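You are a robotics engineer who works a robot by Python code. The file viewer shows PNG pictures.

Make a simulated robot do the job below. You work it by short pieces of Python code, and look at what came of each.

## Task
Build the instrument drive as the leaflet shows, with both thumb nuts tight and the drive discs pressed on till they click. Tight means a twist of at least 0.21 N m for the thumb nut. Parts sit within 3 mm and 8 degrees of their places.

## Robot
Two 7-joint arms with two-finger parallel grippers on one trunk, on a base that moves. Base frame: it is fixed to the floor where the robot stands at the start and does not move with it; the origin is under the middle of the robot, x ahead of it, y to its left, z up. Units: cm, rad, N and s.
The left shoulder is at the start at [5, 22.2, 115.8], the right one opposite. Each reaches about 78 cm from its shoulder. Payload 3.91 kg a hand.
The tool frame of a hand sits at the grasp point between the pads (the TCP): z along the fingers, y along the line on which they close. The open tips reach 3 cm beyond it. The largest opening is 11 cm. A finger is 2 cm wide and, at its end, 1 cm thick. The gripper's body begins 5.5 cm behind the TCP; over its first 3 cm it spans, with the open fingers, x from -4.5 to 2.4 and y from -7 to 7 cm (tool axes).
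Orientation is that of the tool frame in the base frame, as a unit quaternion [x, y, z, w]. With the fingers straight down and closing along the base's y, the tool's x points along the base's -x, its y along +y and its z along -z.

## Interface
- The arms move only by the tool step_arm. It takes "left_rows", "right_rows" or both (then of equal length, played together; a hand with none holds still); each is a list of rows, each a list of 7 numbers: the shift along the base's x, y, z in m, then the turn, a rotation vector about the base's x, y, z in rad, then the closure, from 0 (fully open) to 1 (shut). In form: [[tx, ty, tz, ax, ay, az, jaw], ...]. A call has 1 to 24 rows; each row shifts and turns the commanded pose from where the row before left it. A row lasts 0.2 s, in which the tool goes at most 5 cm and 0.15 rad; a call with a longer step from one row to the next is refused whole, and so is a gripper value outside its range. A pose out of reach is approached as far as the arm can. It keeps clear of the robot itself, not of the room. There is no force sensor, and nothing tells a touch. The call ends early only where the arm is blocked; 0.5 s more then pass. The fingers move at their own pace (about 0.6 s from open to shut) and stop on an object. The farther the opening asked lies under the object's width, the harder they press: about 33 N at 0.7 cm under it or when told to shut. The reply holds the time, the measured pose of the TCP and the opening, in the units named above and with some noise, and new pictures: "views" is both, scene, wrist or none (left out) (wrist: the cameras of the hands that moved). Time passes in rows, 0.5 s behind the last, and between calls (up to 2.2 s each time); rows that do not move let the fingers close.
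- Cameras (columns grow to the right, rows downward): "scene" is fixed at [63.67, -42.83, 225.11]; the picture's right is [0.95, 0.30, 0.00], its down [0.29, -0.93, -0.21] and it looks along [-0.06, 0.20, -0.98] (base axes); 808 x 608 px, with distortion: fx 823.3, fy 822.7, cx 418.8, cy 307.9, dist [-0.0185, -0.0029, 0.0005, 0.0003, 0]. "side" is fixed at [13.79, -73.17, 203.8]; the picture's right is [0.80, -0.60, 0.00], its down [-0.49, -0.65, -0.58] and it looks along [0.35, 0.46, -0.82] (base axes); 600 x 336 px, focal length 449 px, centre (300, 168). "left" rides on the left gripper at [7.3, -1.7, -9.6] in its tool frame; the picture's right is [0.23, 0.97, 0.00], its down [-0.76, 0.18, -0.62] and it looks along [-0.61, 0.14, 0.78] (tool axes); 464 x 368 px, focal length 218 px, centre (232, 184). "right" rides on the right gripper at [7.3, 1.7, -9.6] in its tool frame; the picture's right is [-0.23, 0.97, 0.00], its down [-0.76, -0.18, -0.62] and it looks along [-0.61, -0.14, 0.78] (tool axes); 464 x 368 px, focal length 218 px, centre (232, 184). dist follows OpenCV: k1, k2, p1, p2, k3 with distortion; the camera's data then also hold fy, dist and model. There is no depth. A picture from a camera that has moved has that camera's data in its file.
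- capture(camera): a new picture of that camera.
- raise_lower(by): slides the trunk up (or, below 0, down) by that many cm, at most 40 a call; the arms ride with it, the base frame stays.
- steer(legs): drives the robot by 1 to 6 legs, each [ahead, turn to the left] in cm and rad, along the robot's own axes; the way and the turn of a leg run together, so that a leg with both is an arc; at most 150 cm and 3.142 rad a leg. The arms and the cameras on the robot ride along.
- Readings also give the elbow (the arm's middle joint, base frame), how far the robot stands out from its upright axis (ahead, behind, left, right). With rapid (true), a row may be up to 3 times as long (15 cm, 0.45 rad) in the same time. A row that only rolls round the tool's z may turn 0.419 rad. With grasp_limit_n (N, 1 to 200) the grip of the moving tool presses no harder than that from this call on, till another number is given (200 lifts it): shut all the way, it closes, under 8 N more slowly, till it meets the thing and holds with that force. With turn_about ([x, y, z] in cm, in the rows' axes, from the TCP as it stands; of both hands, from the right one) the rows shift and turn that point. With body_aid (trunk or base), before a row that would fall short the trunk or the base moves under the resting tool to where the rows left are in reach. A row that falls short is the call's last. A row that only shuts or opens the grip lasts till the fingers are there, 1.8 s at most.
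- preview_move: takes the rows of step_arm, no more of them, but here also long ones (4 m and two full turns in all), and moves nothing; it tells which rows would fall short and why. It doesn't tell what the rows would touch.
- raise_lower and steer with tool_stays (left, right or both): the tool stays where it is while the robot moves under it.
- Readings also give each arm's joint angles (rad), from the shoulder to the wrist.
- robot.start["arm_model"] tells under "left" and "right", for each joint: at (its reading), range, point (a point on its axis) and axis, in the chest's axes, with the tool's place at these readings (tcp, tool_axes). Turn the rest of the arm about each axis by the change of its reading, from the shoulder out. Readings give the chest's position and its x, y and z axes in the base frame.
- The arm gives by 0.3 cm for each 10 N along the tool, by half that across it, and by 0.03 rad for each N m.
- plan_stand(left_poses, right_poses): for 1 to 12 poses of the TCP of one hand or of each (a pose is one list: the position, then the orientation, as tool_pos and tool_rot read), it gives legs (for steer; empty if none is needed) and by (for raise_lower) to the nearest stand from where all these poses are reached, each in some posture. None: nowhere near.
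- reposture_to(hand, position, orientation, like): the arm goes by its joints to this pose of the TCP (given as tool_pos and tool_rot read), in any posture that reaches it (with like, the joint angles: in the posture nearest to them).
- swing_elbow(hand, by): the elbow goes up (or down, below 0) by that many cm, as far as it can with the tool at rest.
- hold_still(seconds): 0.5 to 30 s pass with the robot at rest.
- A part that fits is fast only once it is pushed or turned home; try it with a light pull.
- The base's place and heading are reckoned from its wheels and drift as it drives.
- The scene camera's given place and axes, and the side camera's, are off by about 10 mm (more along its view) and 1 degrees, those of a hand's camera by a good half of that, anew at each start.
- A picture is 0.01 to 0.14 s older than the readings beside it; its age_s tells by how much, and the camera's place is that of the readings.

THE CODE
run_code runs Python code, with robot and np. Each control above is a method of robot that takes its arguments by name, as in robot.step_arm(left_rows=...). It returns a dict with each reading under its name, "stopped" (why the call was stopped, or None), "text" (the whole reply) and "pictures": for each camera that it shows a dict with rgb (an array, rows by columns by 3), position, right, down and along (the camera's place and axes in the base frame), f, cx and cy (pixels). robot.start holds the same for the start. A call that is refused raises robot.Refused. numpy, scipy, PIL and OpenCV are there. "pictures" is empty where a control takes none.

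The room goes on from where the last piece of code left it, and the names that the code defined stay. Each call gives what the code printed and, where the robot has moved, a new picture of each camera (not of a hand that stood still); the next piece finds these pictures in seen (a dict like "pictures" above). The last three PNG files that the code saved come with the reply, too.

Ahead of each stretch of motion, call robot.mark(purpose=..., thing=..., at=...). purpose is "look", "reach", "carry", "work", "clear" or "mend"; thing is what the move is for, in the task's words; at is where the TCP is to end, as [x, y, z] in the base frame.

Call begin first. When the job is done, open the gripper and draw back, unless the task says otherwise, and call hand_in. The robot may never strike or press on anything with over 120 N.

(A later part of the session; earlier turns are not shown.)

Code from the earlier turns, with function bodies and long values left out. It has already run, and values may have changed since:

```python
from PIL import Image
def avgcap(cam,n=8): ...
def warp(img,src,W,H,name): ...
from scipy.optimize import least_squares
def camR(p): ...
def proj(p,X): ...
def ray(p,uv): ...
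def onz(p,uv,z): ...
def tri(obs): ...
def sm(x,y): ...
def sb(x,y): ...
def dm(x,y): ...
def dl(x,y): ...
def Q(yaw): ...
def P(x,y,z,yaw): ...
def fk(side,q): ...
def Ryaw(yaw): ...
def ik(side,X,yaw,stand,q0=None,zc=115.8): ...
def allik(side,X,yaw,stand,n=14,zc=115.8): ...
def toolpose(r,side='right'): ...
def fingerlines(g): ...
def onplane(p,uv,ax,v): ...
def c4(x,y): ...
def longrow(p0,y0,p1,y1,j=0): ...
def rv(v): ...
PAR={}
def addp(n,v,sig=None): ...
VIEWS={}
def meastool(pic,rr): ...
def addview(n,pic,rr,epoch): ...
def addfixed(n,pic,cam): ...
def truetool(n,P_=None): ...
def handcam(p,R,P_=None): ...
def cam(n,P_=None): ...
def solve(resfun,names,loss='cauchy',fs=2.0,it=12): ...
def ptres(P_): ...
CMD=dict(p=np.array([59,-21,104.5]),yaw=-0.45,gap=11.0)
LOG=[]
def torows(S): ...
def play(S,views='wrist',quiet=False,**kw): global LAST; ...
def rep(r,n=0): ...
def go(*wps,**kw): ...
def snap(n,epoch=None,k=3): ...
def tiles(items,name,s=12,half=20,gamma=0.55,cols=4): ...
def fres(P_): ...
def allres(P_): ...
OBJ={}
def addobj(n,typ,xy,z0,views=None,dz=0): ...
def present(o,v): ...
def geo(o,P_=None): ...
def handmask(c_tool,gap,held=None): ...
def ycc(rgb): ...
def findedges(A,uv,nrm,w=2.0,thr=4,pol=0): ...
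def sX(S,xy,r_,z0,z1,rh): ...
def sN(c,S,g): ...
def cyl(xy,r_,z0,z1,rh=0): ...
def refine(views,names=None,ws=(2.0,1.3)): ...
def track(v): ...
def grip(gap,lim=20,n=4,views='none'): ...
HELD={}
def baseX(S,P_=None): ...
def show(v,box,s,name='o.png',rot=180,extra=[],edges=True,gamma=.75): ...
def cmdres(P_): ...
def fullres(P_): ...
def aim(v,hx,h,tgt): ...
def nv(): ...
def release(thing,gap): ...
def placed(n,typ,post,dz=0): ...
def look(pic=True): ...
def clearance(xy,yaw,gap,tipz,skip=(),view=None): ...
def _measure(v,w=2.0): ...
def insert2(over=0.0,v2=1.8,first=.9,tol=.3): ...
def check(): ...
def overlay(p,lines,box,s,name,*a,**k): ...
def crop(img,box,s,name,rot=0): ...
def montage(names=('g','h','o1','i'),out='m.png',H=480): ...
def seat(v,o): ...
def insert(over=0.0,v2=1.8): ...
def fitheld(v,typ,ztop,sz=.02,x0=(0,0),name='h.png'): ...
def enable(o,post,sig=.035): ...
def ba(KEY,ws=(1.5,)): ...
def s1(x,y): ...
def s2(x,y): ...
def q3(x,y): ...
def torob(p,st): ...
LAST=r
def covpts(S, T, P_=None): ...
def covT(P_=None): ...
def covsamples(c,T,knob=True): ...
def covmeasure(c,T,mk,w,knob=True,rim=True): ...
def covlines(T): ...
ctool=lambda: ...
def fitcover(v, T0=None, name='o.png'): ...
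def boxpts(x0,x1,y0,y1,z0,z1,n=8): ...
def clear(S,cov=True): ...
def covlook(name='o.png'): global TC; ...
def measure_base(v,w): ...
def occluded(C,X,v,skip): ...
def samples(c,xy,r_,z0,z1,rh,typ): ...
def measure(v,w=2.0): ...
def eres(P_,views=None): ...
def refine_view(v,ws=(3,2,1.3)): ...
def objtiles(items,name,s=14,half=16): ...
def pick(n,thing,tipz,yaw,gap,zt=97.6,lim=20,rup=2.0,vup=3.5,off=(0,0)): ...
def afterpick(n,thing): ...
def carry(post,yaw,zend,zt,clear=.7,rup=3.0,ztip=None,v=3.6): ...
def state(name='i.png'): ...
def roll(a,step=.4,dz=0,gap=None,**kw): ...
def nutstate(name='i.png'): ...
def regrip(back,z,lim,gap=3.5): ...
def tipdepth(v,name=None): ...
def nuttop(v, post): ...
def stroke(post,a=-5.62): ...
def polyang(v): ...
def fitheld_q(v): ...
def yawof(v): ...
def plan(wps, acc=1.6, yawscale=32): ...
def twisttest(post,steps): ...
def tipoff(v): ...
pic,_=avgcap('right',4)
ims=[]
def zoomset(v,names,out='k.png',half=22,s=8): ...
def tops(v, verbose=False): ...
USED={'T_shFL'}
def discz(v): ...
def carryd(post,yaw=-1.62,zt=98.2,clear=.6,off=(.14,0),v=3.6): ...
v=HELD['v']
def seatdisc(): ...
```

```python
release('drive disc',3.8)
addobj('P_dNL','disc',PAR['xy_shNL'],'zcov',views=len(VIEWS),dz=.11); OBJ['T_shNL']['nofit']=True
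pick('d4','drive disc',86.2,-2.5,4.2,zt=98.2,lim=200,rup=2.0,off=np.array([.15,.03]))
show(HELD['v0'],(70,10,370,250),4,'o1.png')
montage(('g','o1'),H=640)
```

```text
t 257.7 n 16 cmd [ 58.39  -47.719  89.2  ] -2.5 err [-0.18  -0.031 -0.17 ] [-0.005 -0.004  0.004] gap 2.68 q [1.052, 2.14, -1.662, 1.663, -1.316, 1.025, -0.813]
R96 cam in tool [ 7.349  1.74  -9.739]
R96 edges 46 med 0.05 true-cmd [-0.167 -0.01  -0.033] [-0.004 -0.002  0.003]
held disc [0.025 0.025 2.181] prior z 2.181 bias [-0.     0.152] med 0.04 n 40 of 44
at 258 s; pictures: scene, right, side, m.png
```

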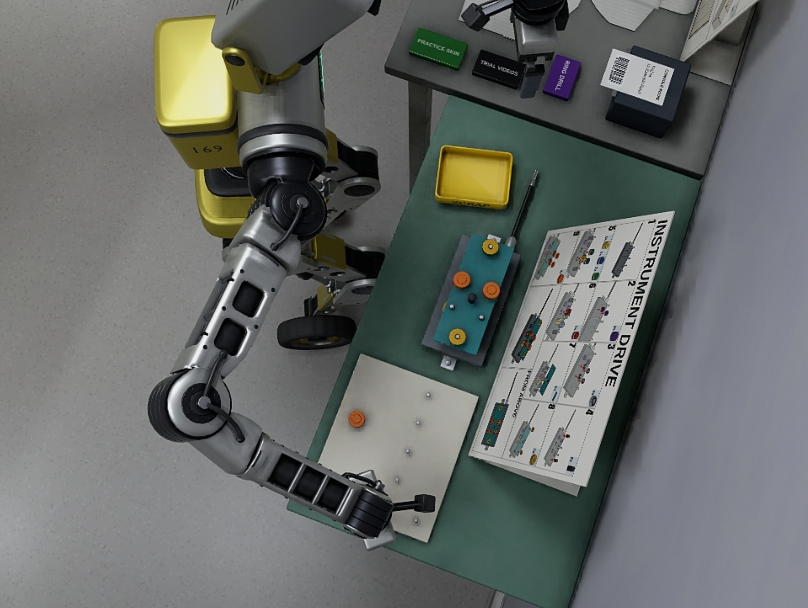

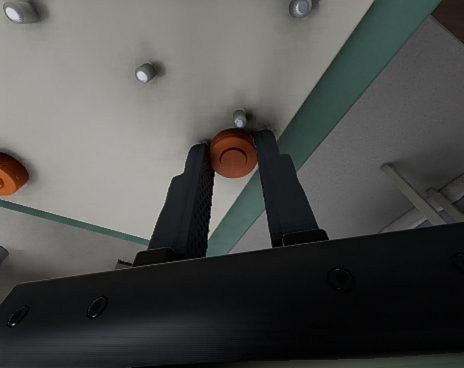

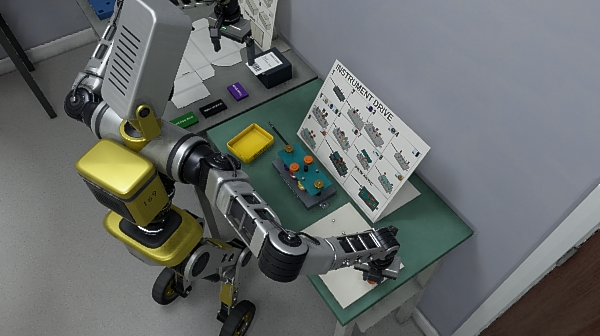

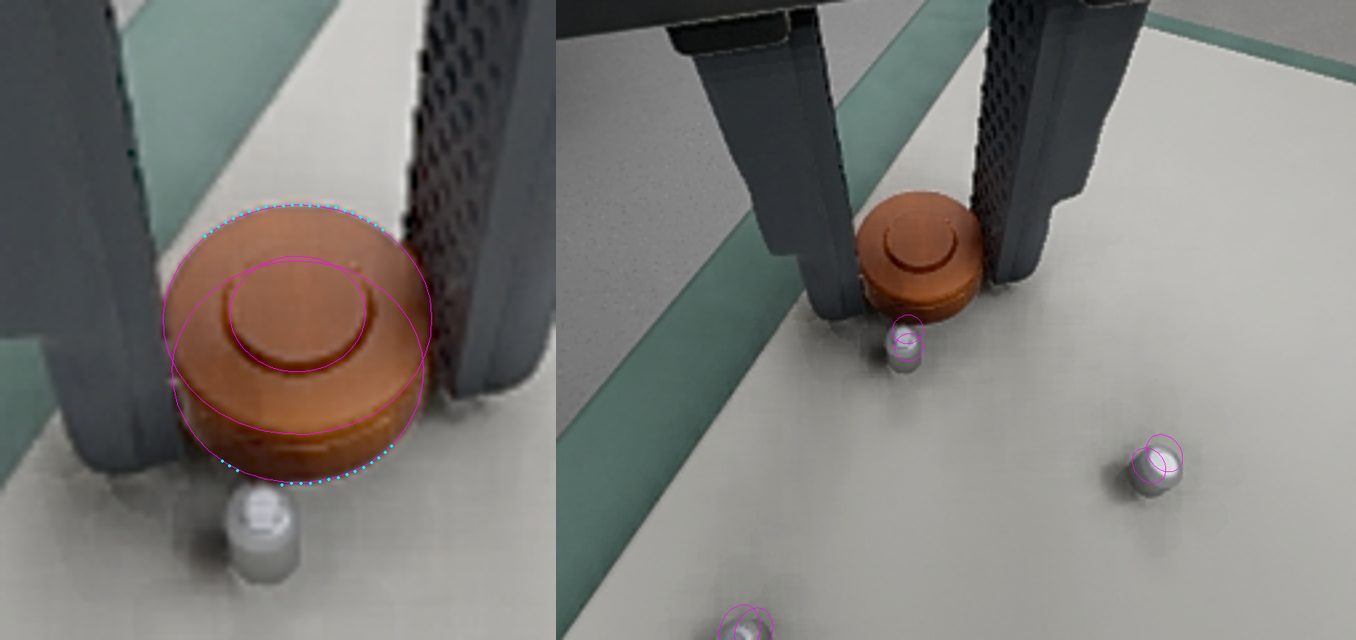

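```python
print(clearance(PAR['xy_shFR'],-1.62,3.8,91.75,['T_shFR','shFR']))
carryd('T_shFR',off=(.17,.05))
show(HELD['v'],(40,0,400,250),4,'o1.png',extra=covlines(covT()))
montage(('h','o1'),H=640)
```

```text
(np.float64(0.74), 'knob')
every row is in reach
t 261.1 n 15 cmd [ 66.251 -12.897  96.315] -1.62 err [-0.331  0.037 -0.155] [-0.006 -0.003  0.001] gap 2.68 q [0.895, 1.435, -0.869, 2.192, -1.625, 1.649, -0.408]
R97 cam in tool [ 7.219  1.812 -9.835]
R97 edges 275 med 0.15 true-cmd [-0.321  0.053 -0.225] [-0.007 -0.001  0.001]
held disc [0.028 0.022 2.179] prior z 2.181 bias [0.    0.405] med 0.08 n 44 of 44
part bottom [ 65.956 -12.838  92.826] correction [ 0.15  -0.085]
R97 tops ['T_shNR'] true-cmd [-0.318  0.058 -0.213] [-0.008 -0.001  0.002]
part bottom [ 65.959 -12.837  92.839] correction [ 0.148 -0.086]
at 261 s; pictures: scene, right, side, m.png
```

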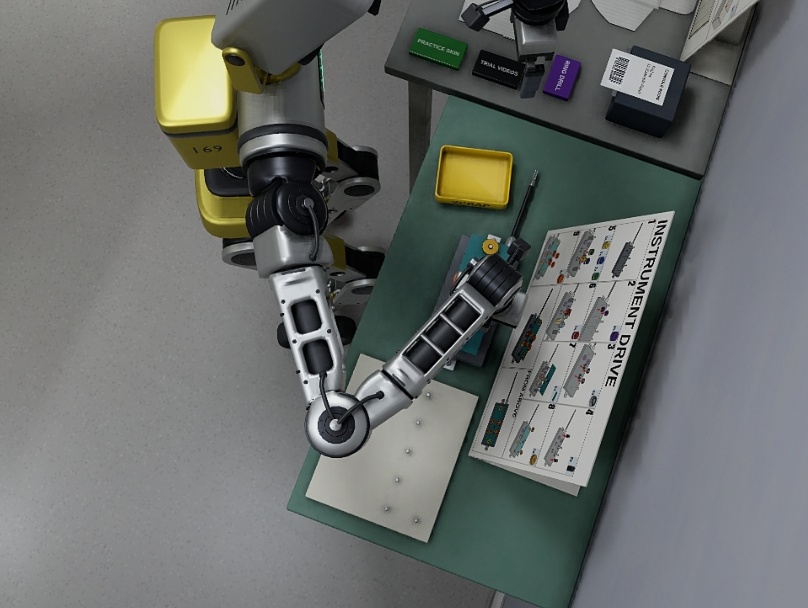

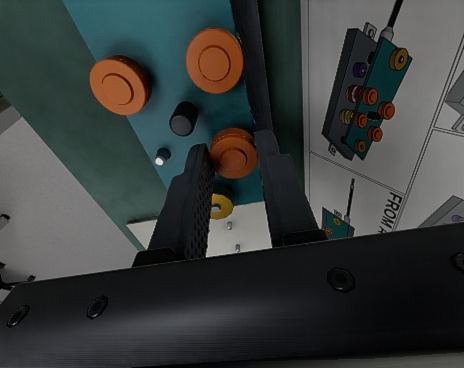

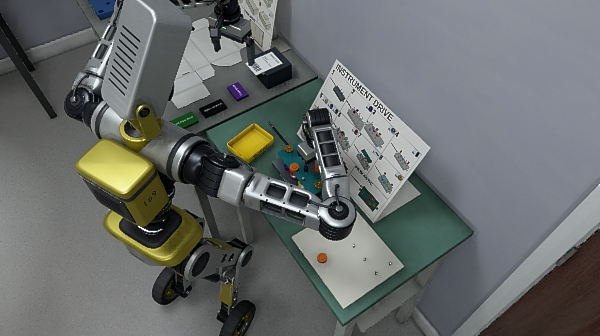

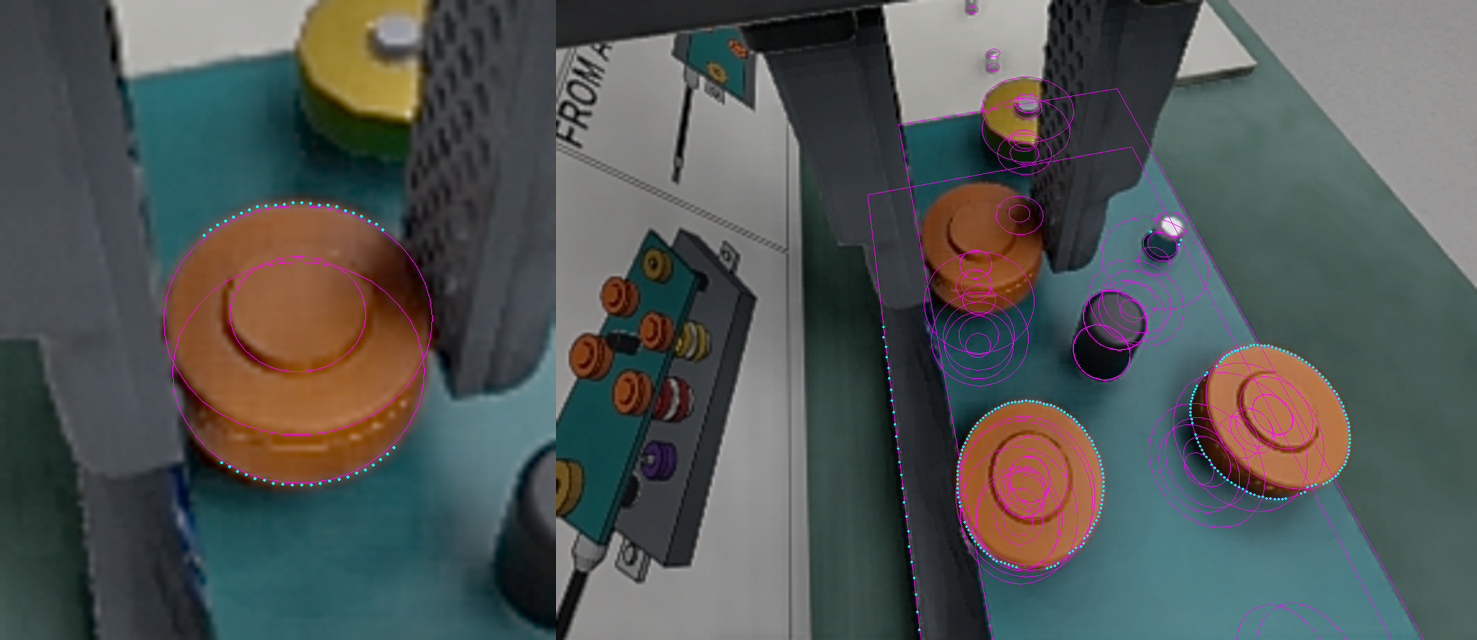

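```python
def seatdisc():
    e=track(HELD['v'])[0]
    d,b=HELD['d']+.2*e[:2],HELD['b']; z0=CMD['p'][2]; zs=z0-(b[2]-91.54); xy=CMD['p'][:2]+d
    zin=z0-(b[2]-HELD['ztip']); assert np.linalg.norm(d)<.35
    go(dict(p=(*xy,max(zin+.3,z0-.5)),v=.5),dict(z=zin-.6,v=.55),dict(z=zs-.1,v=.6),views='none')
    v1=state('g.png'); z1=discz(v1); assert z1[0]<91.85,('not on',z1)
    zq=min(zs-.85,z1[2]-.7)
    robot.mark(purpose='work',thing='drive disc',at=[*map(float,xy),float(zq)])
    go(dict(z=zq,v=.4),views='none')
    v2=state('h.png'); z2=discz(v2)
    zp=z2[2]+max(.37,.2-e[2])
    robot.mark(purpose='work',thing='drive disc',at=[*map(float,xy),float(zp)])
    go(dict(z=zp,v=.5),views='none')
    v3=state('i.png'); z3=discz(v3)
    print('slid',np.round(z1,3),'pressed',np.round(z2,3),'pulled',np.round(z3,3),'RISE',round(z3[2]-z2[2],3))
    montage(('g','h','i'),H=480)
seatdisc()
```

```text
t 262.1 n 3 cmd [ 66.336 -12.972  94.916] -1.62 err [-0.236  0.092  0.004] [-0.006 -0.003  0.001] gap 2.68 q [0.867, 1.435, -0.888, 2.182, -1.655, 1.611, -0.417]
R98 cam in tool [ 7.191  1.833 -9.745]
R98 edges 304 med 0.14 true-cmd [-0.238  0.027 -0.116] [-0.007 -0.001  0.001]
R98 tops ['T_shNR'] true-cmd [-0.238  0.029 -0.108] [-0.008 -0.001  0.001]
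held disc [0.031 0.025 2.167] prior z 2.179 bias [0.   0.31] med 0.07 n 44 of 44
part bottom [ 66.129 -12.939  91.557] correction [-0.022  0.016]
t 262.8 n 3 cmd [ 66.336 -12.972  94.109] -1.62 err [-0.206  0.042  0.661] [-0.004 -0.007 -0.002] gap 2.68 q [0.86, 1.438, -0.89, 2.183, -1.662, 1.6, -0.417]
R99 cam in tool [ 7.184  1.724 -9.667]
R99 edges 300 med 0.13 true-cmd [-0.296 -0.006  0.591] [-0.006 -0.006 -0.   ]
R99 tops ['T_shNR'] true-cmd [-0.294 -0.004  0.601] [-0.007 -0.006 -0.   ]
held disc [0.022 0.025 2.171] prior z 2.179 bias [0.    0.264] med 0.06 n 44 of 44
part bottom [ 66.087 -12.977  91.454] correction [0.02  0.054]
t 263.6 n 3 cmd [ 66.336 -12.972  95.122] -1.62 err [-0.196  0.052 -0.352] [-0.003 -0.003 -0.   ] gap 2.68 q [0.864, 1.44, -0.887, 2.189, -1.656, 1.607, -0.415]
R100 cam in tool [ 7.176  1.723 -9.655]
R100 edges 302 med 0.13 true-cmd [-0.283 -0.008 -0.43 ] [-0.005 -0.002  0.001]
R100 tops [] true-cmd [-0.283 -0.008 -0.43 ] [-0.005 -0.002  0.001]
held disc [0.028 0.025 2.165] prior z 2.179 bias [0.    0.282] med 0.09 n 44 of 44
part bottom [ 66.086 -12.969  91.443] correction [0.021 0.045]
slid [91.557  2.167 94.809] pressed [91.454  2.171 94.709] pulled [91.443  2.165 94.692] RISE -0.017
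at 264 s; pictures: scene, right, side, m.png
```

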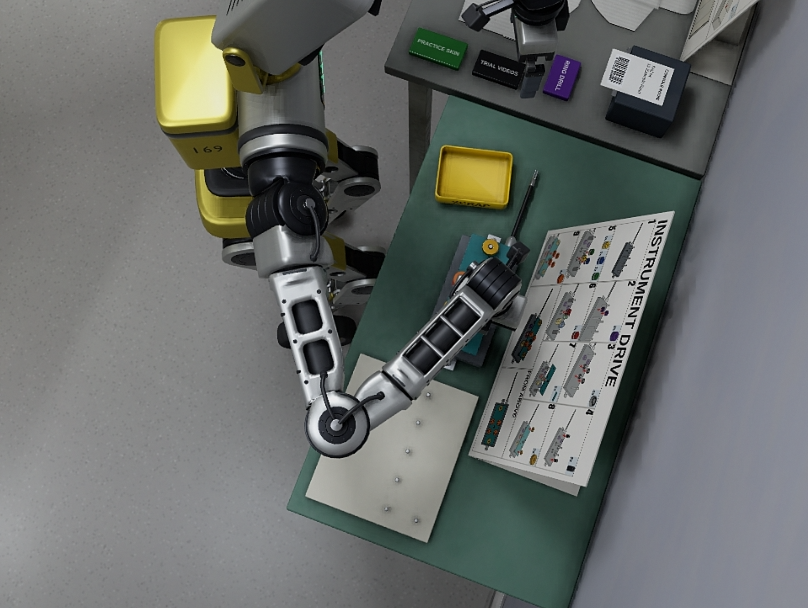

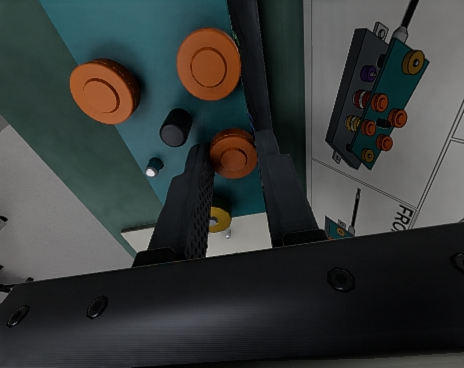

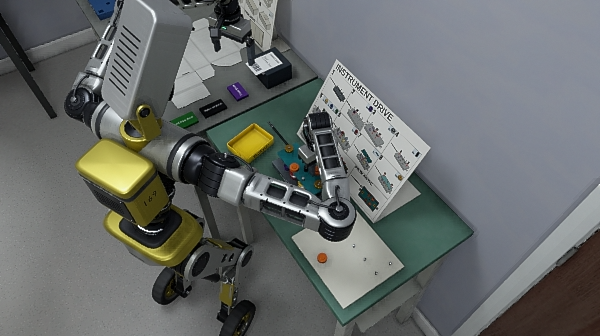

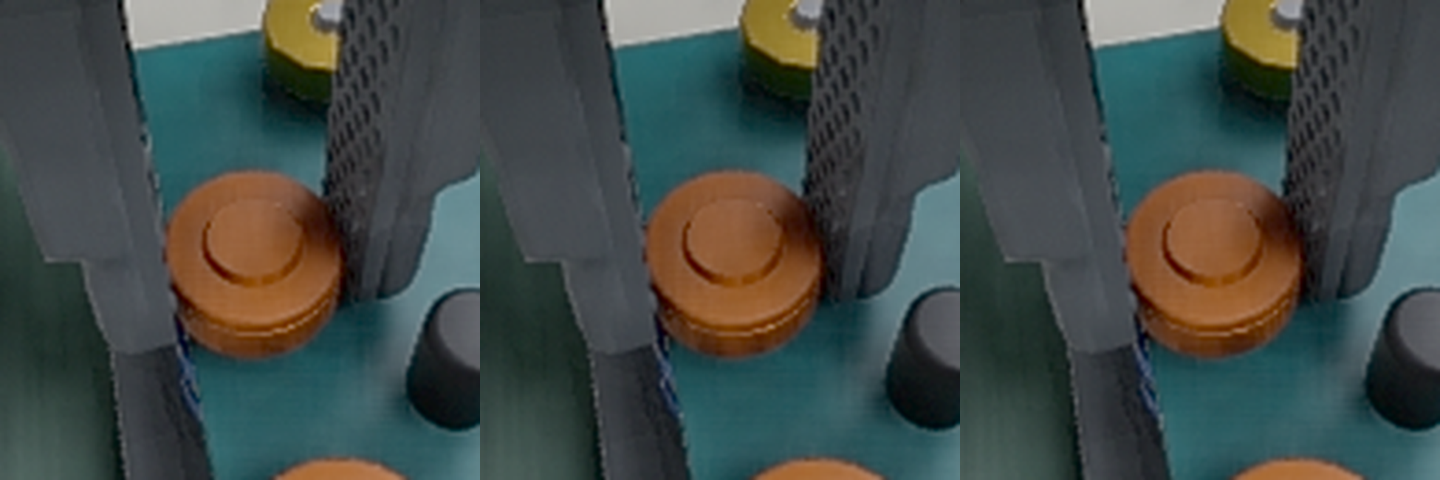

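```python
for c_,r_ in LOG[-18:]:
    p,R=toolpose(r_); print(r_['time_s'],np.round(c_['p'],2),round(c_['gap'],1),'read',np.round(p,2),'err',np.round(p-c_['p'],2))
for v in ('R92','R95','R97','R100'):
    for o in ('P_dFL','P_dNL'):
        if present(o,v): seat(v,o)
```

```text
234.4 [64.36 -1.03 94.88] 3.9 read [64.3  -0.99 94.68] err [-0.06  0.04 -0.2 ]
239.1 [ 62.81 -28.97  89.2 ] 0.0 read [ 62.67 -28.85  89.14] err [-0.14  0.12 -0.06]
241.7 [66.36 -8.01 96.29] 0.0 read [66.24 -7.89 96.2 ] err [-0.12  0.12 -0.09]
242.8 [66.5  -8.01 94.82] 0.0 read [66.39 -8.09 94.79] err [-0.11 -0.08 -0.03]
243.3 [66.5  -8.01 94.07] 0.0 read [66.37 -8.09 94.77] err [-0.13 -0.08  0.7 ]
244.2 [66.5  -8.01 95.14] 0.0 read [66.37 -8.09 94.77] err [-0.13 -0.08 -0.37]
244.8 [66.5  -8.01 95.14] 3.8 read [66.26 -7.96 95.08] err [-0.24  0.05 -0.06]
248.0 [ 58.08 -35.63  89.2 ] 0.0 read [ 57.89 -35.67  89.07] err [-0.19 -0.04 -0.13]
251.1 [61.29 -8.   96.31] 0.0 read [61.09 -8.04 96.19] err [-0.2  -0.04 -0.12]
252.0 [61.36 -7.89 94.83] 0.0 read [61.23 -7.86 94.96] err [-0.13  0.03  0.13]
252.7 [61.36 -7.89 94.08] 0.0 read [61.21 -7.85 94.95] err [-0.15  0.04  0.87]
253.5 [61.36 -7.89 95.16] 0.0 read [61.22 -7.85 94.95] err [-0.14  0.04 -0.21]
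254.0 [61.36 -7.89 95.16] 3.8 read [61.09 -7.84 94.99] err [-0.27  0.05 -0.17]
257.7 [ 58.39 -47.72  89.2 ] 0.0 read [ 58.21 -47.75  89.03] err [-0.18 -0.03 -0.17]
261.1 [ 66.25 -12.9   96.31] 0.0 read [ 65.92 -12.86  96.16] err [-0.33  0.04 -0.15]
262.1 [ 66.34 -12.97  94.92] 0.0 read [ 66.1  -12.88  94.92] err [-0.24  0.09  0.  ]
262.8 [ 66.34 -12.97  94.11] 0.0 read [ 66.13 -12.93  94.77] err [-0.21  0.04  0.66]
263.6 [ 66.34 -12.97  95.12] 0.0 read [ 66.14 -12.92  94.77] err [-0.2   0.05 -0.35]
seat P_dFL in R92 off [-0.014  0.024  0.05 ] n 103
seat P_dFL in R95 off [-0.015  0.025  0.047] n 96
seat P_dFL in R97 off [-0.   -0.01 -0.02] n 111
seat P_dNL in R97 off [-0.014 -0.    -0.008] n 114
seat P_dFL in R100 off [ 0.001 -0.001  0.002] n 125
seat P_dNL in R100 off [-0.004  0.    -0.002] n 126
at 264 s; pictures: none, as the robot has not moved
```

```python
release('drive disc',3.8)
addobj('P_dFR','disc',PAR['xy_shFR'],'zcov',views=len(VIEWS),dz=.11); OBJ['T_shFR']['nofit']=True; OBJ['P_dFR']['nofit']=True
v=nv(); snap(v); refine_view(v); tops(v); print('true z',truetool(v)[0])
for o in ('P_dFL','P_dNL','P_dFR'): seat(v,o)
show(v,(40,0,400,250),4,'o.png',extra=covlines(covT()))
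```

```text
R101 cam in tool [ 7.253  1.744 -9.673]
R101 edges 304 med 0.14 true-cmd [-0.27  -0.027 -0.136] [-0.005 -0.004  0.01 ]
R101 tops [] true-cmd [-0.27  -0.027 -0.136] [-0.005 -0.004  0.01 ]
true z [ 66.065 -12.999  94.986]
seat P_dFL in R101 off [ 0.001 -0.002 -0.   ] n 125
seat P_dNL in R101 off [-0.006  0.    -0.006] n 123
seat P_dFR in R101 off [-0.004  0.015  0.016] n 101
at 264 s; pictures: scene, right, side, o.png
```

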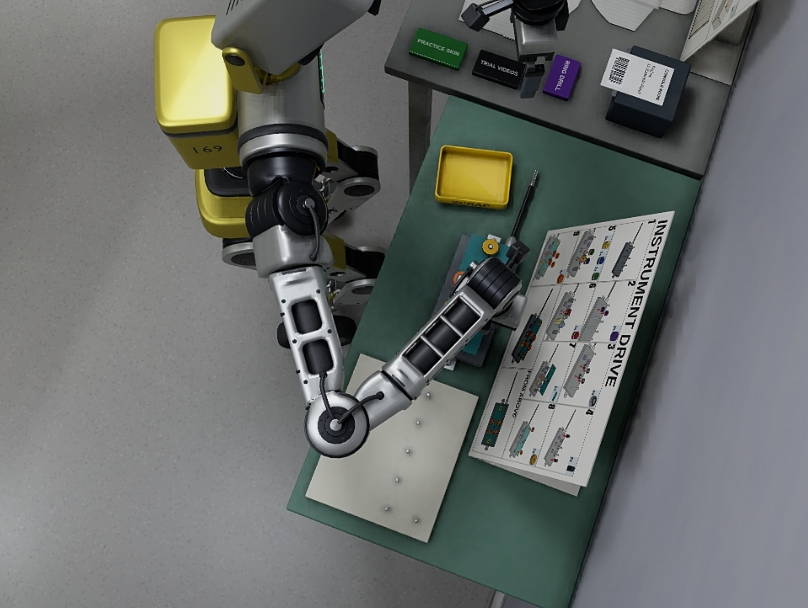

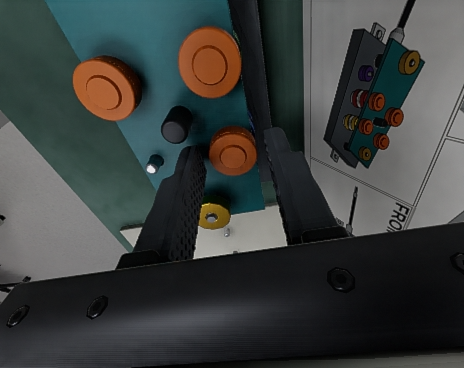

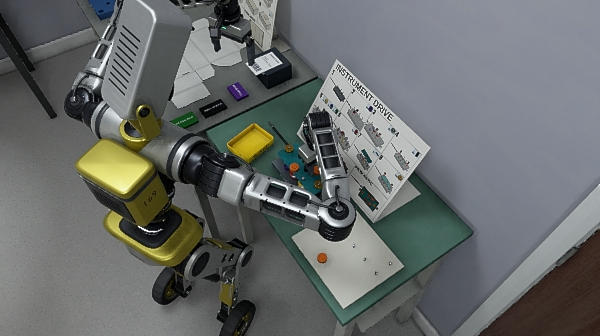

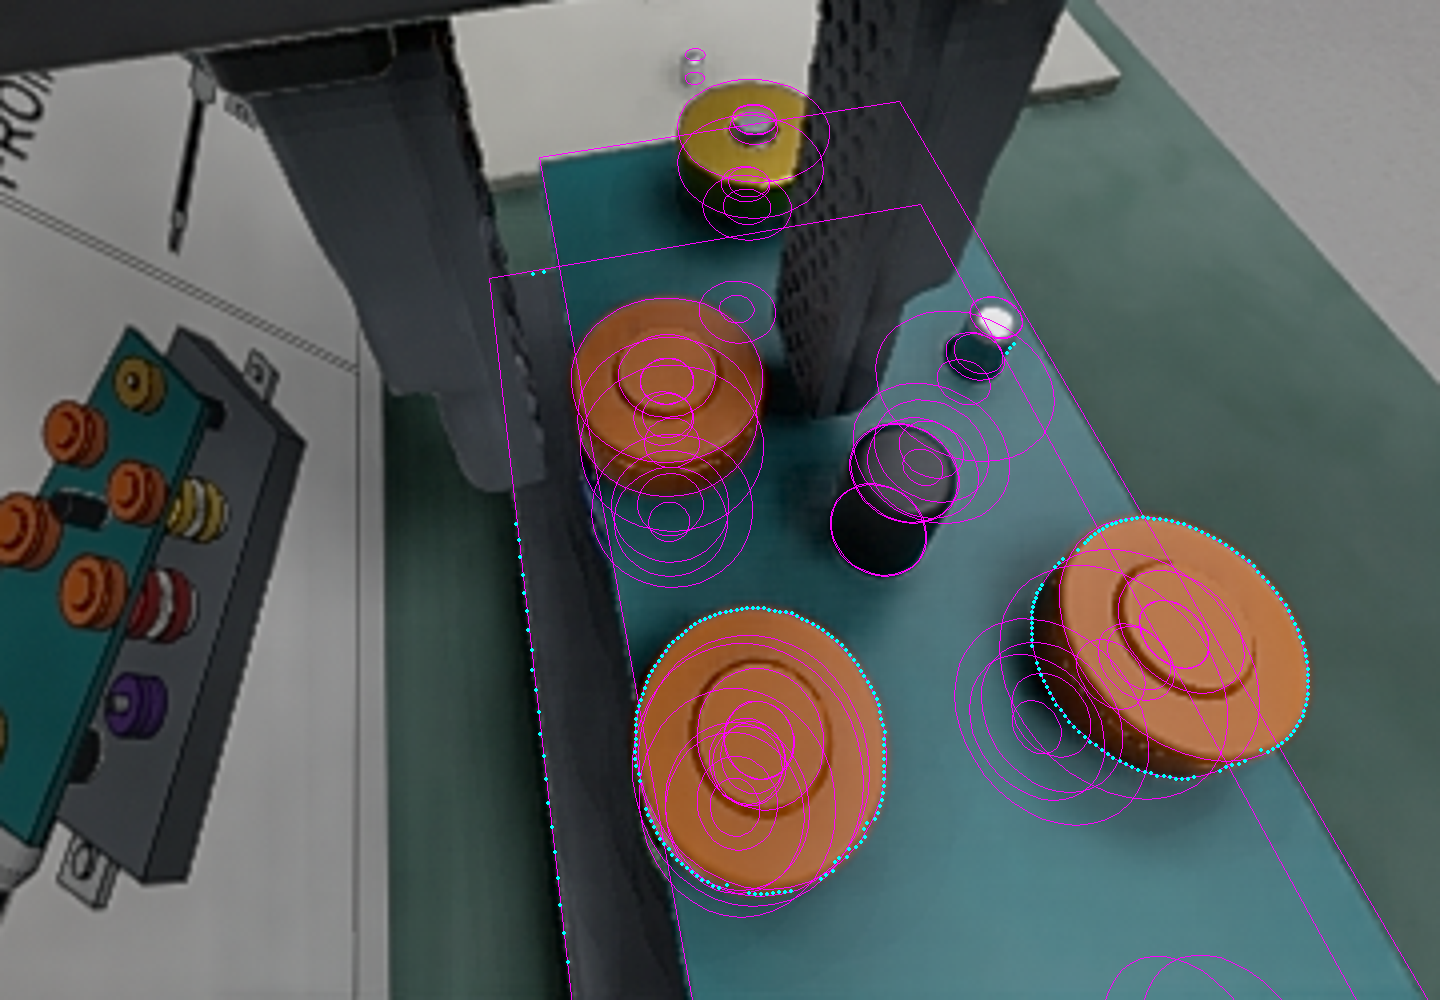

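```python
OBJ['P_dFR']['nofit']=False
xy=PAR['xy_d1']+[.2,.05]
S=plan([dict(z=98.0,r=2,v=3.5),dict(p=(*xy,96.5),yaw=-1.62,gap=4.2,r=3.5),dict(z=89.2,v=2.5)])
pv=robot.preview_move(right_rows=torows(S)[:24])['text']; print(pv); assert pv.startswith('every')
pick('d1','drive disc',86.2,-1.62,4.2,zt=98.0,lim=200,rup=2.0,off=np.array([.2,.05]))
show(HELD['v0'],(70,10,370,250),4,'o1.png')
montage(('g','o1'),H=640)
```

```text
every row is in reach
t 267.5 n 13 cmd [ 51.257 -34.565  89.2  ] -1.62 err [-0.347 -0.005 -0.16 ] [-0.002 -0.004  0.004] gap 2.65 q [1.037, 2.358, -1.716, 2.29, -1.627, 0.925, -1.213]
R102 cam in tool [ 7.273  1.764 -9.692]
R102 edges 1 med 0.0 true-cmd [-0.269 -0.046 -0.13 ] [-0.001 -0.004  0.003]
held disc [-0.026  0.022  2.082] prior z 2.083 bias [-0.     0.006] med 0.07 n 44 of 44
at 268 s; pictures: scene, right, side, m.png
```

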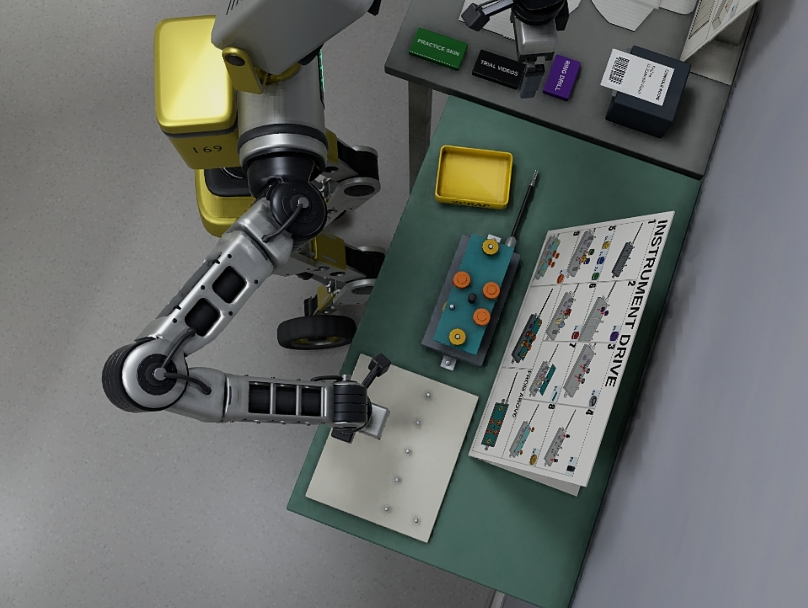

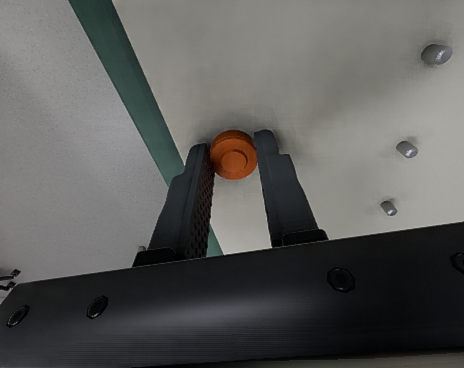

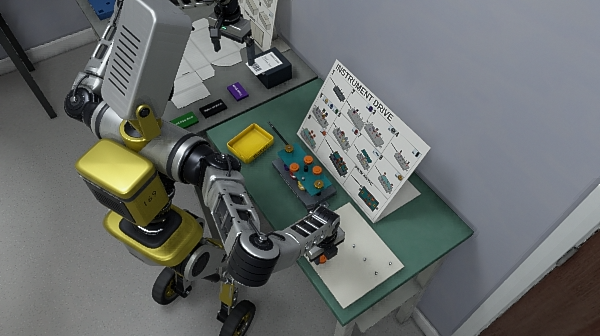

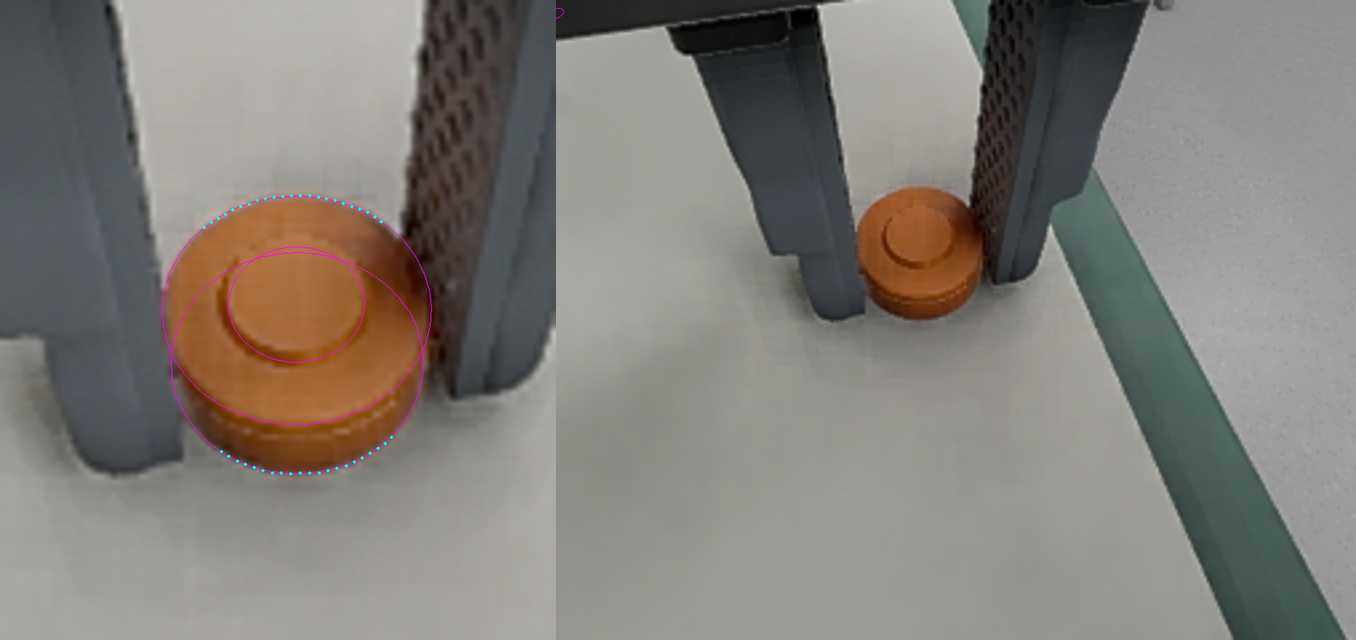

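```python
print(clearance(PAR['xy_shNR'],-1.62,3.8,91.7,['T_shNR','shNR']))
carryd('T_shNR',zt=98.0,off=(.22,.03))
show(HELD['v'],(70,0,430,250),4,'o1.png',extra=covlines(covT()))
montage(('h','o1'),H=640)
```

```text
(np.float64(0.7), 'knob')
every row is in reach
t 270.3 n 12 cmd [ 61.114 -12.575  96.216] -1.62 err [-0.174  0.055 -0.276] [-0.    -0.006  0.001] gap 2.65 q [0.766, 1.541, -0.782, 2.391, -1.602, 1.574, -0.293]
R103 cam in tool [ 7.192  1.771 -9.619]
R103 edges 354 med 0.15 true-cmd [-0.224  0.04  -0.308] [ 0.    -0.004  0.003]
held disc [0.092 0.033 2.086] prior z 2.083 bias [ 0.   -0.07] med 0.09 n 44 of 44
part bottom [ 60.939 -12.445  92.738] correction [-0.025 -0.188]
R103 tops [] true-cmd [-0.224  0.039 -0.308] [ 0.    -0.004  0.003]
part bottom [ 60.939 -12.445  92.737] correction [-0.025 -0.188]
at 270 s; pictures: scene, right, side, m.png
```

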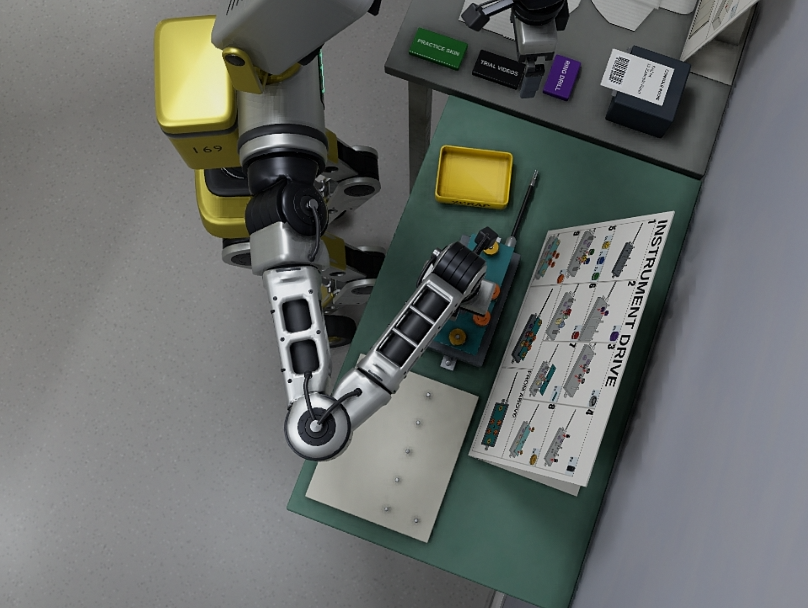

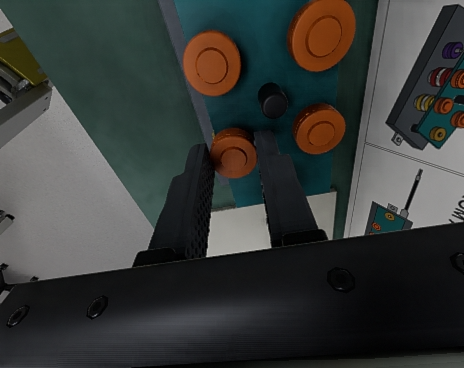

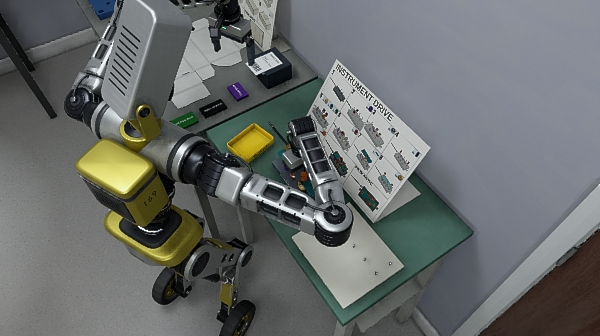

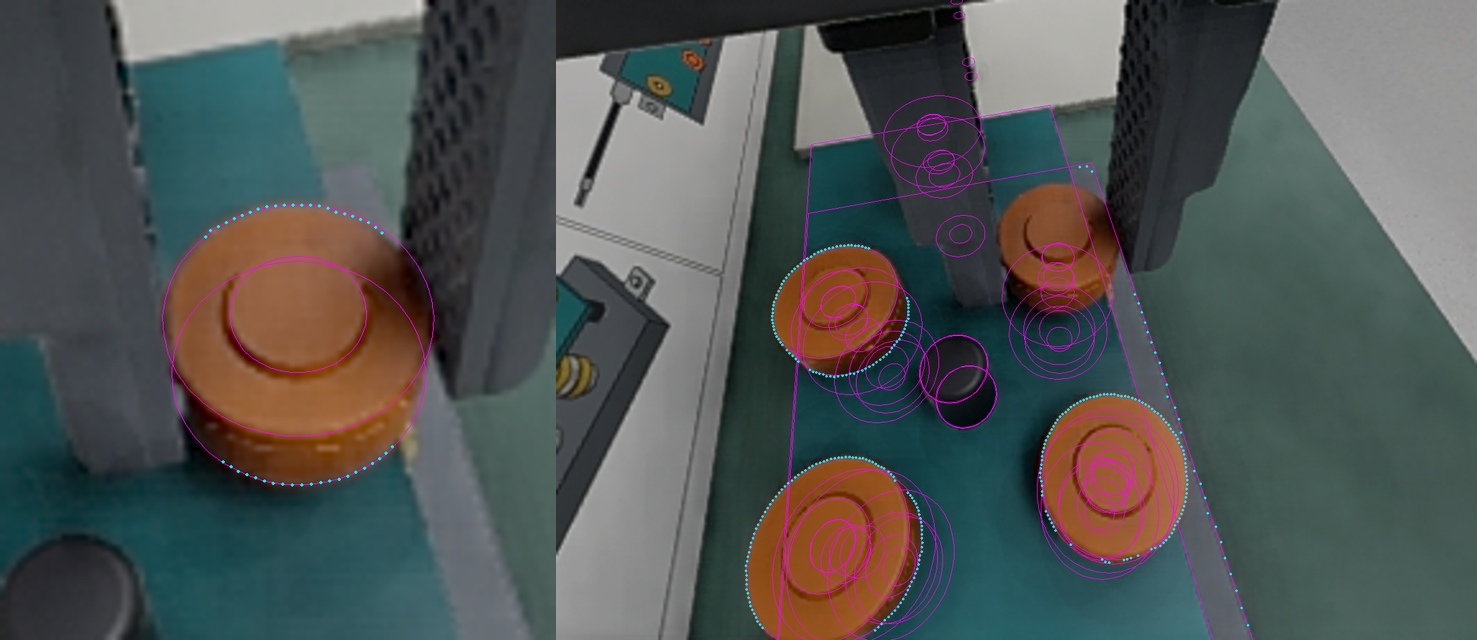

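```python
import matplotlib; matplotlib.use('Agg')
c0=handcam(np.zeros(3),np.eye(3))
ims=[]
for v in ('R96','R97','R102','R103'):
    ims.append(Image.fromarray((255*(VIEWS[v]['pic']['rgb']/255.)**.7).astype(np.uint8)).crop((202,122,266,186)).resize((448,448),Image.BICUBIC).rotate(180))
o=Image.new('RGB',(448*4,448))
for i,im in enumerate(ims): o.paste(im,(448*i,0))
o.save('k.png')
# full fit: silhouette arcs + boss near edge, free x,z,tilt
def fit3(v,x0,tilt=False,bias=None):
    A=ycc(VIEWS[v]['pic']['rgb']); r_,h,rh=PAR['d_disc']
    S=[(np.radians(a+192),1,0,0) for a in np.arange(-60,60.1,3)]+[(np.radians(a+8),0,0,0) for a in np.arange(-50,50.1,3)]
    S=np.array(S,float); x=np.array(x0,float)
    G=lambda x:(x[:2],r_,x[2]+h,x[2],rh)
    for w in (2.5,1.5):
        X,uv,n=sN(c0,S,G(x)); 
        # chroma only: less biased by the background's brightness
        B=A.copy(); B[...,0]=0
        m,gd,_=findedges(B,uv,n,w,thr=1.0)
        def f(y):
            e=((proj(c0,sX(S,*G(y)))-m)*n).sum(1)[gd]/.5; return np.sign(e)*np.sqrt(np.log1p(e*e))
        s=least_squares(f,x); x=s.x
    return x.round(3),gd.sum()
for v in ('R86','R87','R88','R90','R91','R92','R95','R96','R97','R98','R100','R102','R103'):
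    print(v,fit3(v,fitheld(v,'disc',2.15,name=None)))
pic,_=avgcap('right',3); print('now vs R103',np.abs(pic['rgb'][122:186,202:266].astype(float)-VIEWS['R103']['pic']['rgb'][122:186,202:266]).mean())
```

```text
Traceback (most recent call last):
  File "code100", line 1, in <module>
    import matplotlib; matplotlib.use('Agg')
    ^^^^^^^^^^^^^^^^^
ModuleNotFoundError: No module named 'matplotlib'
at 270 s; pictures: none, as the robot has not moved
```

```python
c0=handcam(np.zeros(3),np.eye(3))
ims=[]
for v in ('R96','R97','R102','R103'):
    ims.append(Image.fromarray((255*(VIEWS[v]['pic']['rgb']/255.)**.7).astype(np.uint8)).crop((202,122,266,186)).resize((448,448),Image.BICUBIC).rotate(180))
o=Image.new('RGB',(448*4,448))
for i,im in enumerate(ims): o.paste(im,(448*i,0))
o.save('k.png')
def fit3(v,x0):
    A=ycc(VIEWS[v]['pic']['rgb']); r_,h,rh=PAR['d_disc']
    S=[(np.radians(a+192),1,0,0) for a in np.arange(-60,60.1,3)]+[(np.radians(a+8),0,0,0) for a in np.arange(-50,50.1,3)]
    S=np.array(S,float); x=np.array(x0,float)
    G=lambda x:(x[:2],r_,x[2]+h,x[2],rh)
    for w in (2.5,1.5):
        X,uv,n=sN(c0,S,G(x))
        B=A.copy(); B[...,0]=0
        m,gd,_=findedges(B,uv,n,w,thr=1.0)
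        def f(y):
            e=((proj(c0,sX(S,*G(y)))-m)*n).sum(1)[gd]/.5; return np.sign(e)*np.sqrt(np.log1p(e*e))
        s=least_squares(f,x); x=s.x
    return x.round(3),gd.sum()
import io,contextlib
for v in ('R86','R87','R88','R90','R91','R92','R95','R96','R97','R98','R100','R102','R103'):
    with contextlib.redirect_stdout(io.StringIO()): x0=fitheld(v,'disc',2.15,name=None)
    print(v,x0.round(3),fit3(v,x0))
```

```text
R86 [-0.114  0.018  2.147] (array([-0.148, -0.008,  2.194]), np.int64(75))
R87 [-0.116  0.015  2.145] (array([-0.019,  0.029,  1.993]), np.int64(75))
R88 [-0.121  0.016  2.146] (array([-0.04 ,  0.02 ,  2.014]), np.int64(75))
R90 [-0.139  0.019  2.147] (array([-0.05 ,  0.028,  2.003]), np.int64(75))
R91 [0.175 0.031 2.152] (array([0.07 , 0.002, 2.33 ]), np.int64(75))
R92 [0.177 0.031 2.152] (array([0.193, 0.047, 2.122]), np.int64(75))
R95 [-0.105  0.025  2.15 ] (array([-0.611, -0.146,  3.168]), np.int64(64))
R96 [0.042 0.027 2.15 ] (array([0.005, 0.019, 2.205]), np.int64(72))
R97 [0.046 0.024 2.149] (array([0.126, 0.05 , 2.009]), np.int64(75))
R98 [0.041 0.026 2.15 ] (array([0.101, 0.046, 2.049]), np.int64(75))
R100 [0.037 0.026 2.15 ] (array([0.096, 0.04 , 2.054]), np.int64(75))
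R102 [-0.065  0.017  2.147] (array([-0.09 , -0.006,  2.181]), np.int64(75))
R103 [0.054 0.03  2.152] (array([0.05 , 0.038, 2.158]), np.int64(75))
at 270 s; pictures: k.png
```

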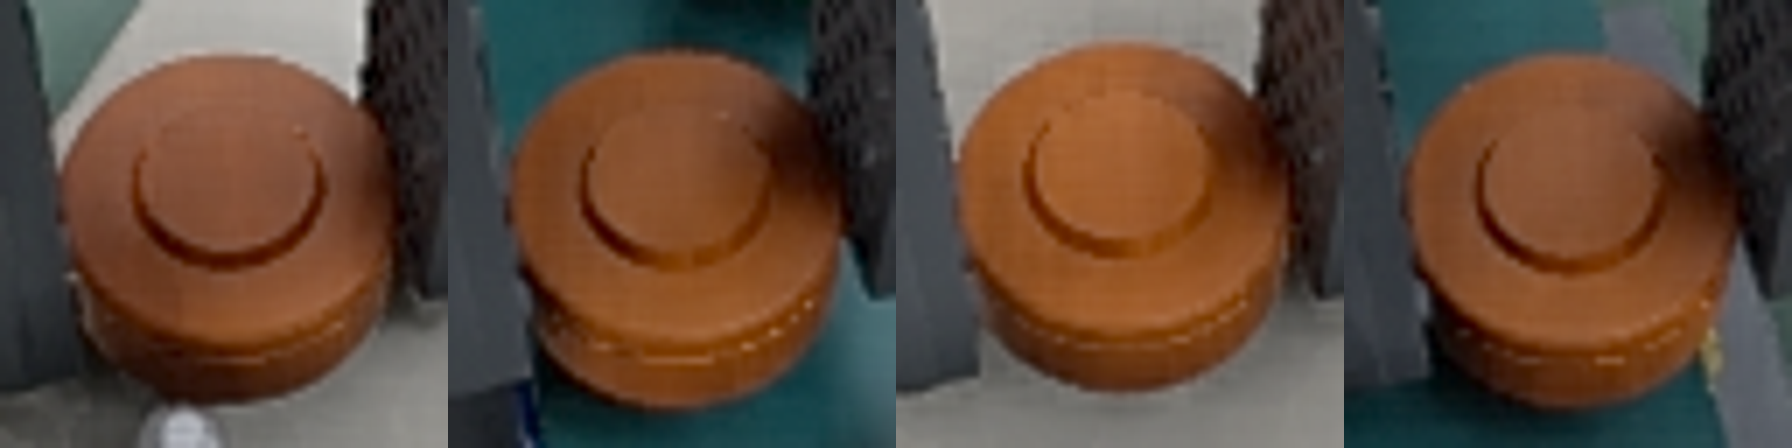

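```python
HELD['x']=fitheld(HELD['v'],'disc',2.255,x0=(-.02,.03),name=None); HELD['ztop']=2.255
HELD['d'],HELD['b']=aim(HELD['v'],HELD['x'],HELD['h'],PAR['xy_T_shNR'])
e=track(HELD['v'])[0]
d,b=HELD['d']+.2*e[:2],HELD['b']; z0=CMD['p'][2]; zs=z0-(b[2]-91.54); xy=CMD['p'][:2]+d
zin=z0-(b[2]-HELD['ztip']); print(d,z0,zin,zs)
go(dict(p=(*xy,z0-.08),v=.4),dict(z=zin-.6,v=.5),dict(z=zs-.1,v=.6),views='none')
v1=state('g.png'); z1=discz(v1); assert z1[0]<91.85,('not on',z1)
zq=min(zs-.85,z1[2]-.7)
robot.mark(purpose='work',thing='drive disc',at=[*map(float,xy),float(zq)])
go(dict(z=zq,v=.4),views='none')
v2=state('h.png'); z2=discz(v2)
zp=z2[2]+.44
robot.mark(purpose='work',thing='drive disc',at=[*map(float,xy),float(zp)])
go(dict(z=zp,v=.5),views='none')
v3=state('i.png'); z3=discz(v3)
print('slid',np.round(z1,3),'pressed',np.round(z2,3),'pulled',np.round(z3,3),'RISE',round(z3[2]-z2[2],3))
montage(('g','h','i'),H=480)
```

```text
held disc [-0.006  0.024  2.254] prior z 2.255 bias [0.    0.301] med 0.11 n 44 of 44
part bottom [ 60.926 -12.542  92.57 ] correction [-0.011 -0.091]
[-0.056 -0.083] 96.21618226503657 96.0964187289766 95.1864187289766
t 271.3 n 3 cmd [ 61.058 -12.658  95.086] -1.62 err [-0.138  0.098 -0.136] [ 0.003 -0.006  0.004] gap 2.66 q [0.742, 1.552, -0.803, 2.395, -1.632, 1.536, -0.297]
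R104 cam in tool [ 7.204  1.762 -9.869]
R104 edges 362 med 0.18 true-cmd [-0.234  0.022 -0.131] [-0.    -0.006  0.003]
R104 tops [] true-cmd [-0.234  0.022 -0.131] [-0.    -0.006  0.003]
held disc [-0.007  0.025  2.247] prior z 2.254 bias [0.    0.246] med 0.12 n 44 of 44
part bottom [ 60.869 -12.644  91.625] correction [0.045 0.012]
t 272.1 n 3 cmd [ 61.058 -12.658  94.256] -1.62 err [-0.168 -0.042  0.664] [-0.    -0.011  0.001] gap 2.69 q [0.737, 1.552, -0.805, 2.391, -1.641, 1.529, -0.298]
R105 cam in tool [ 7.338  1.709 -9.659]
R105 edges 367 med 0.16 true-cmd [-0.196  0.023  0.608] [ 0.    -0.011  0.004]
R105 tops [] true-cmd [-0.196  0.023  0.608] [ 0.    -0.011  0.004]
held disc [0.005 0.024 2.24 ] prior z 2.254 bias [0.    0.139] med 0.12 n 44 of 44
part bottom [ 60.921 -12.631  91.541] correction [-0.007 -0.001]
t 272.9 n 3 cmd [ 61.058 -12.658  95.304] -1.62 err [-0.158 -0.042 -0.384] [-0.    -0.008  0.004] gap 2.63 q [0.74, 1.548, -0.801, 2.396, -1.635, 1.538, -0.293]
R106 cam in tool [ 7.33   1.652 -9.595]
R106 edges 363 med 0.17 true-cmd [-0.189  0.02  -0.445] [-0.001 -0.008  0.004]
R106 tops [] true-cmd [-0.189  0.02  -0.445] [-0.001 -0.008  0.004]
held disc [0.008 0.023 2.235] prior z 2.254 bias [0.    0.139] med 0.13 n 44 of 44
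part bottom [ 60.921 -12.633  91.541] correction [-0.007  0.001]
slid [91.625  2.247 94.956] pressed [91.541  2.24  94.864] pulled [91.541  2.235 94.86 ] RISE -0.005
at 273 s; pictures: scene, right, side, m.png
```

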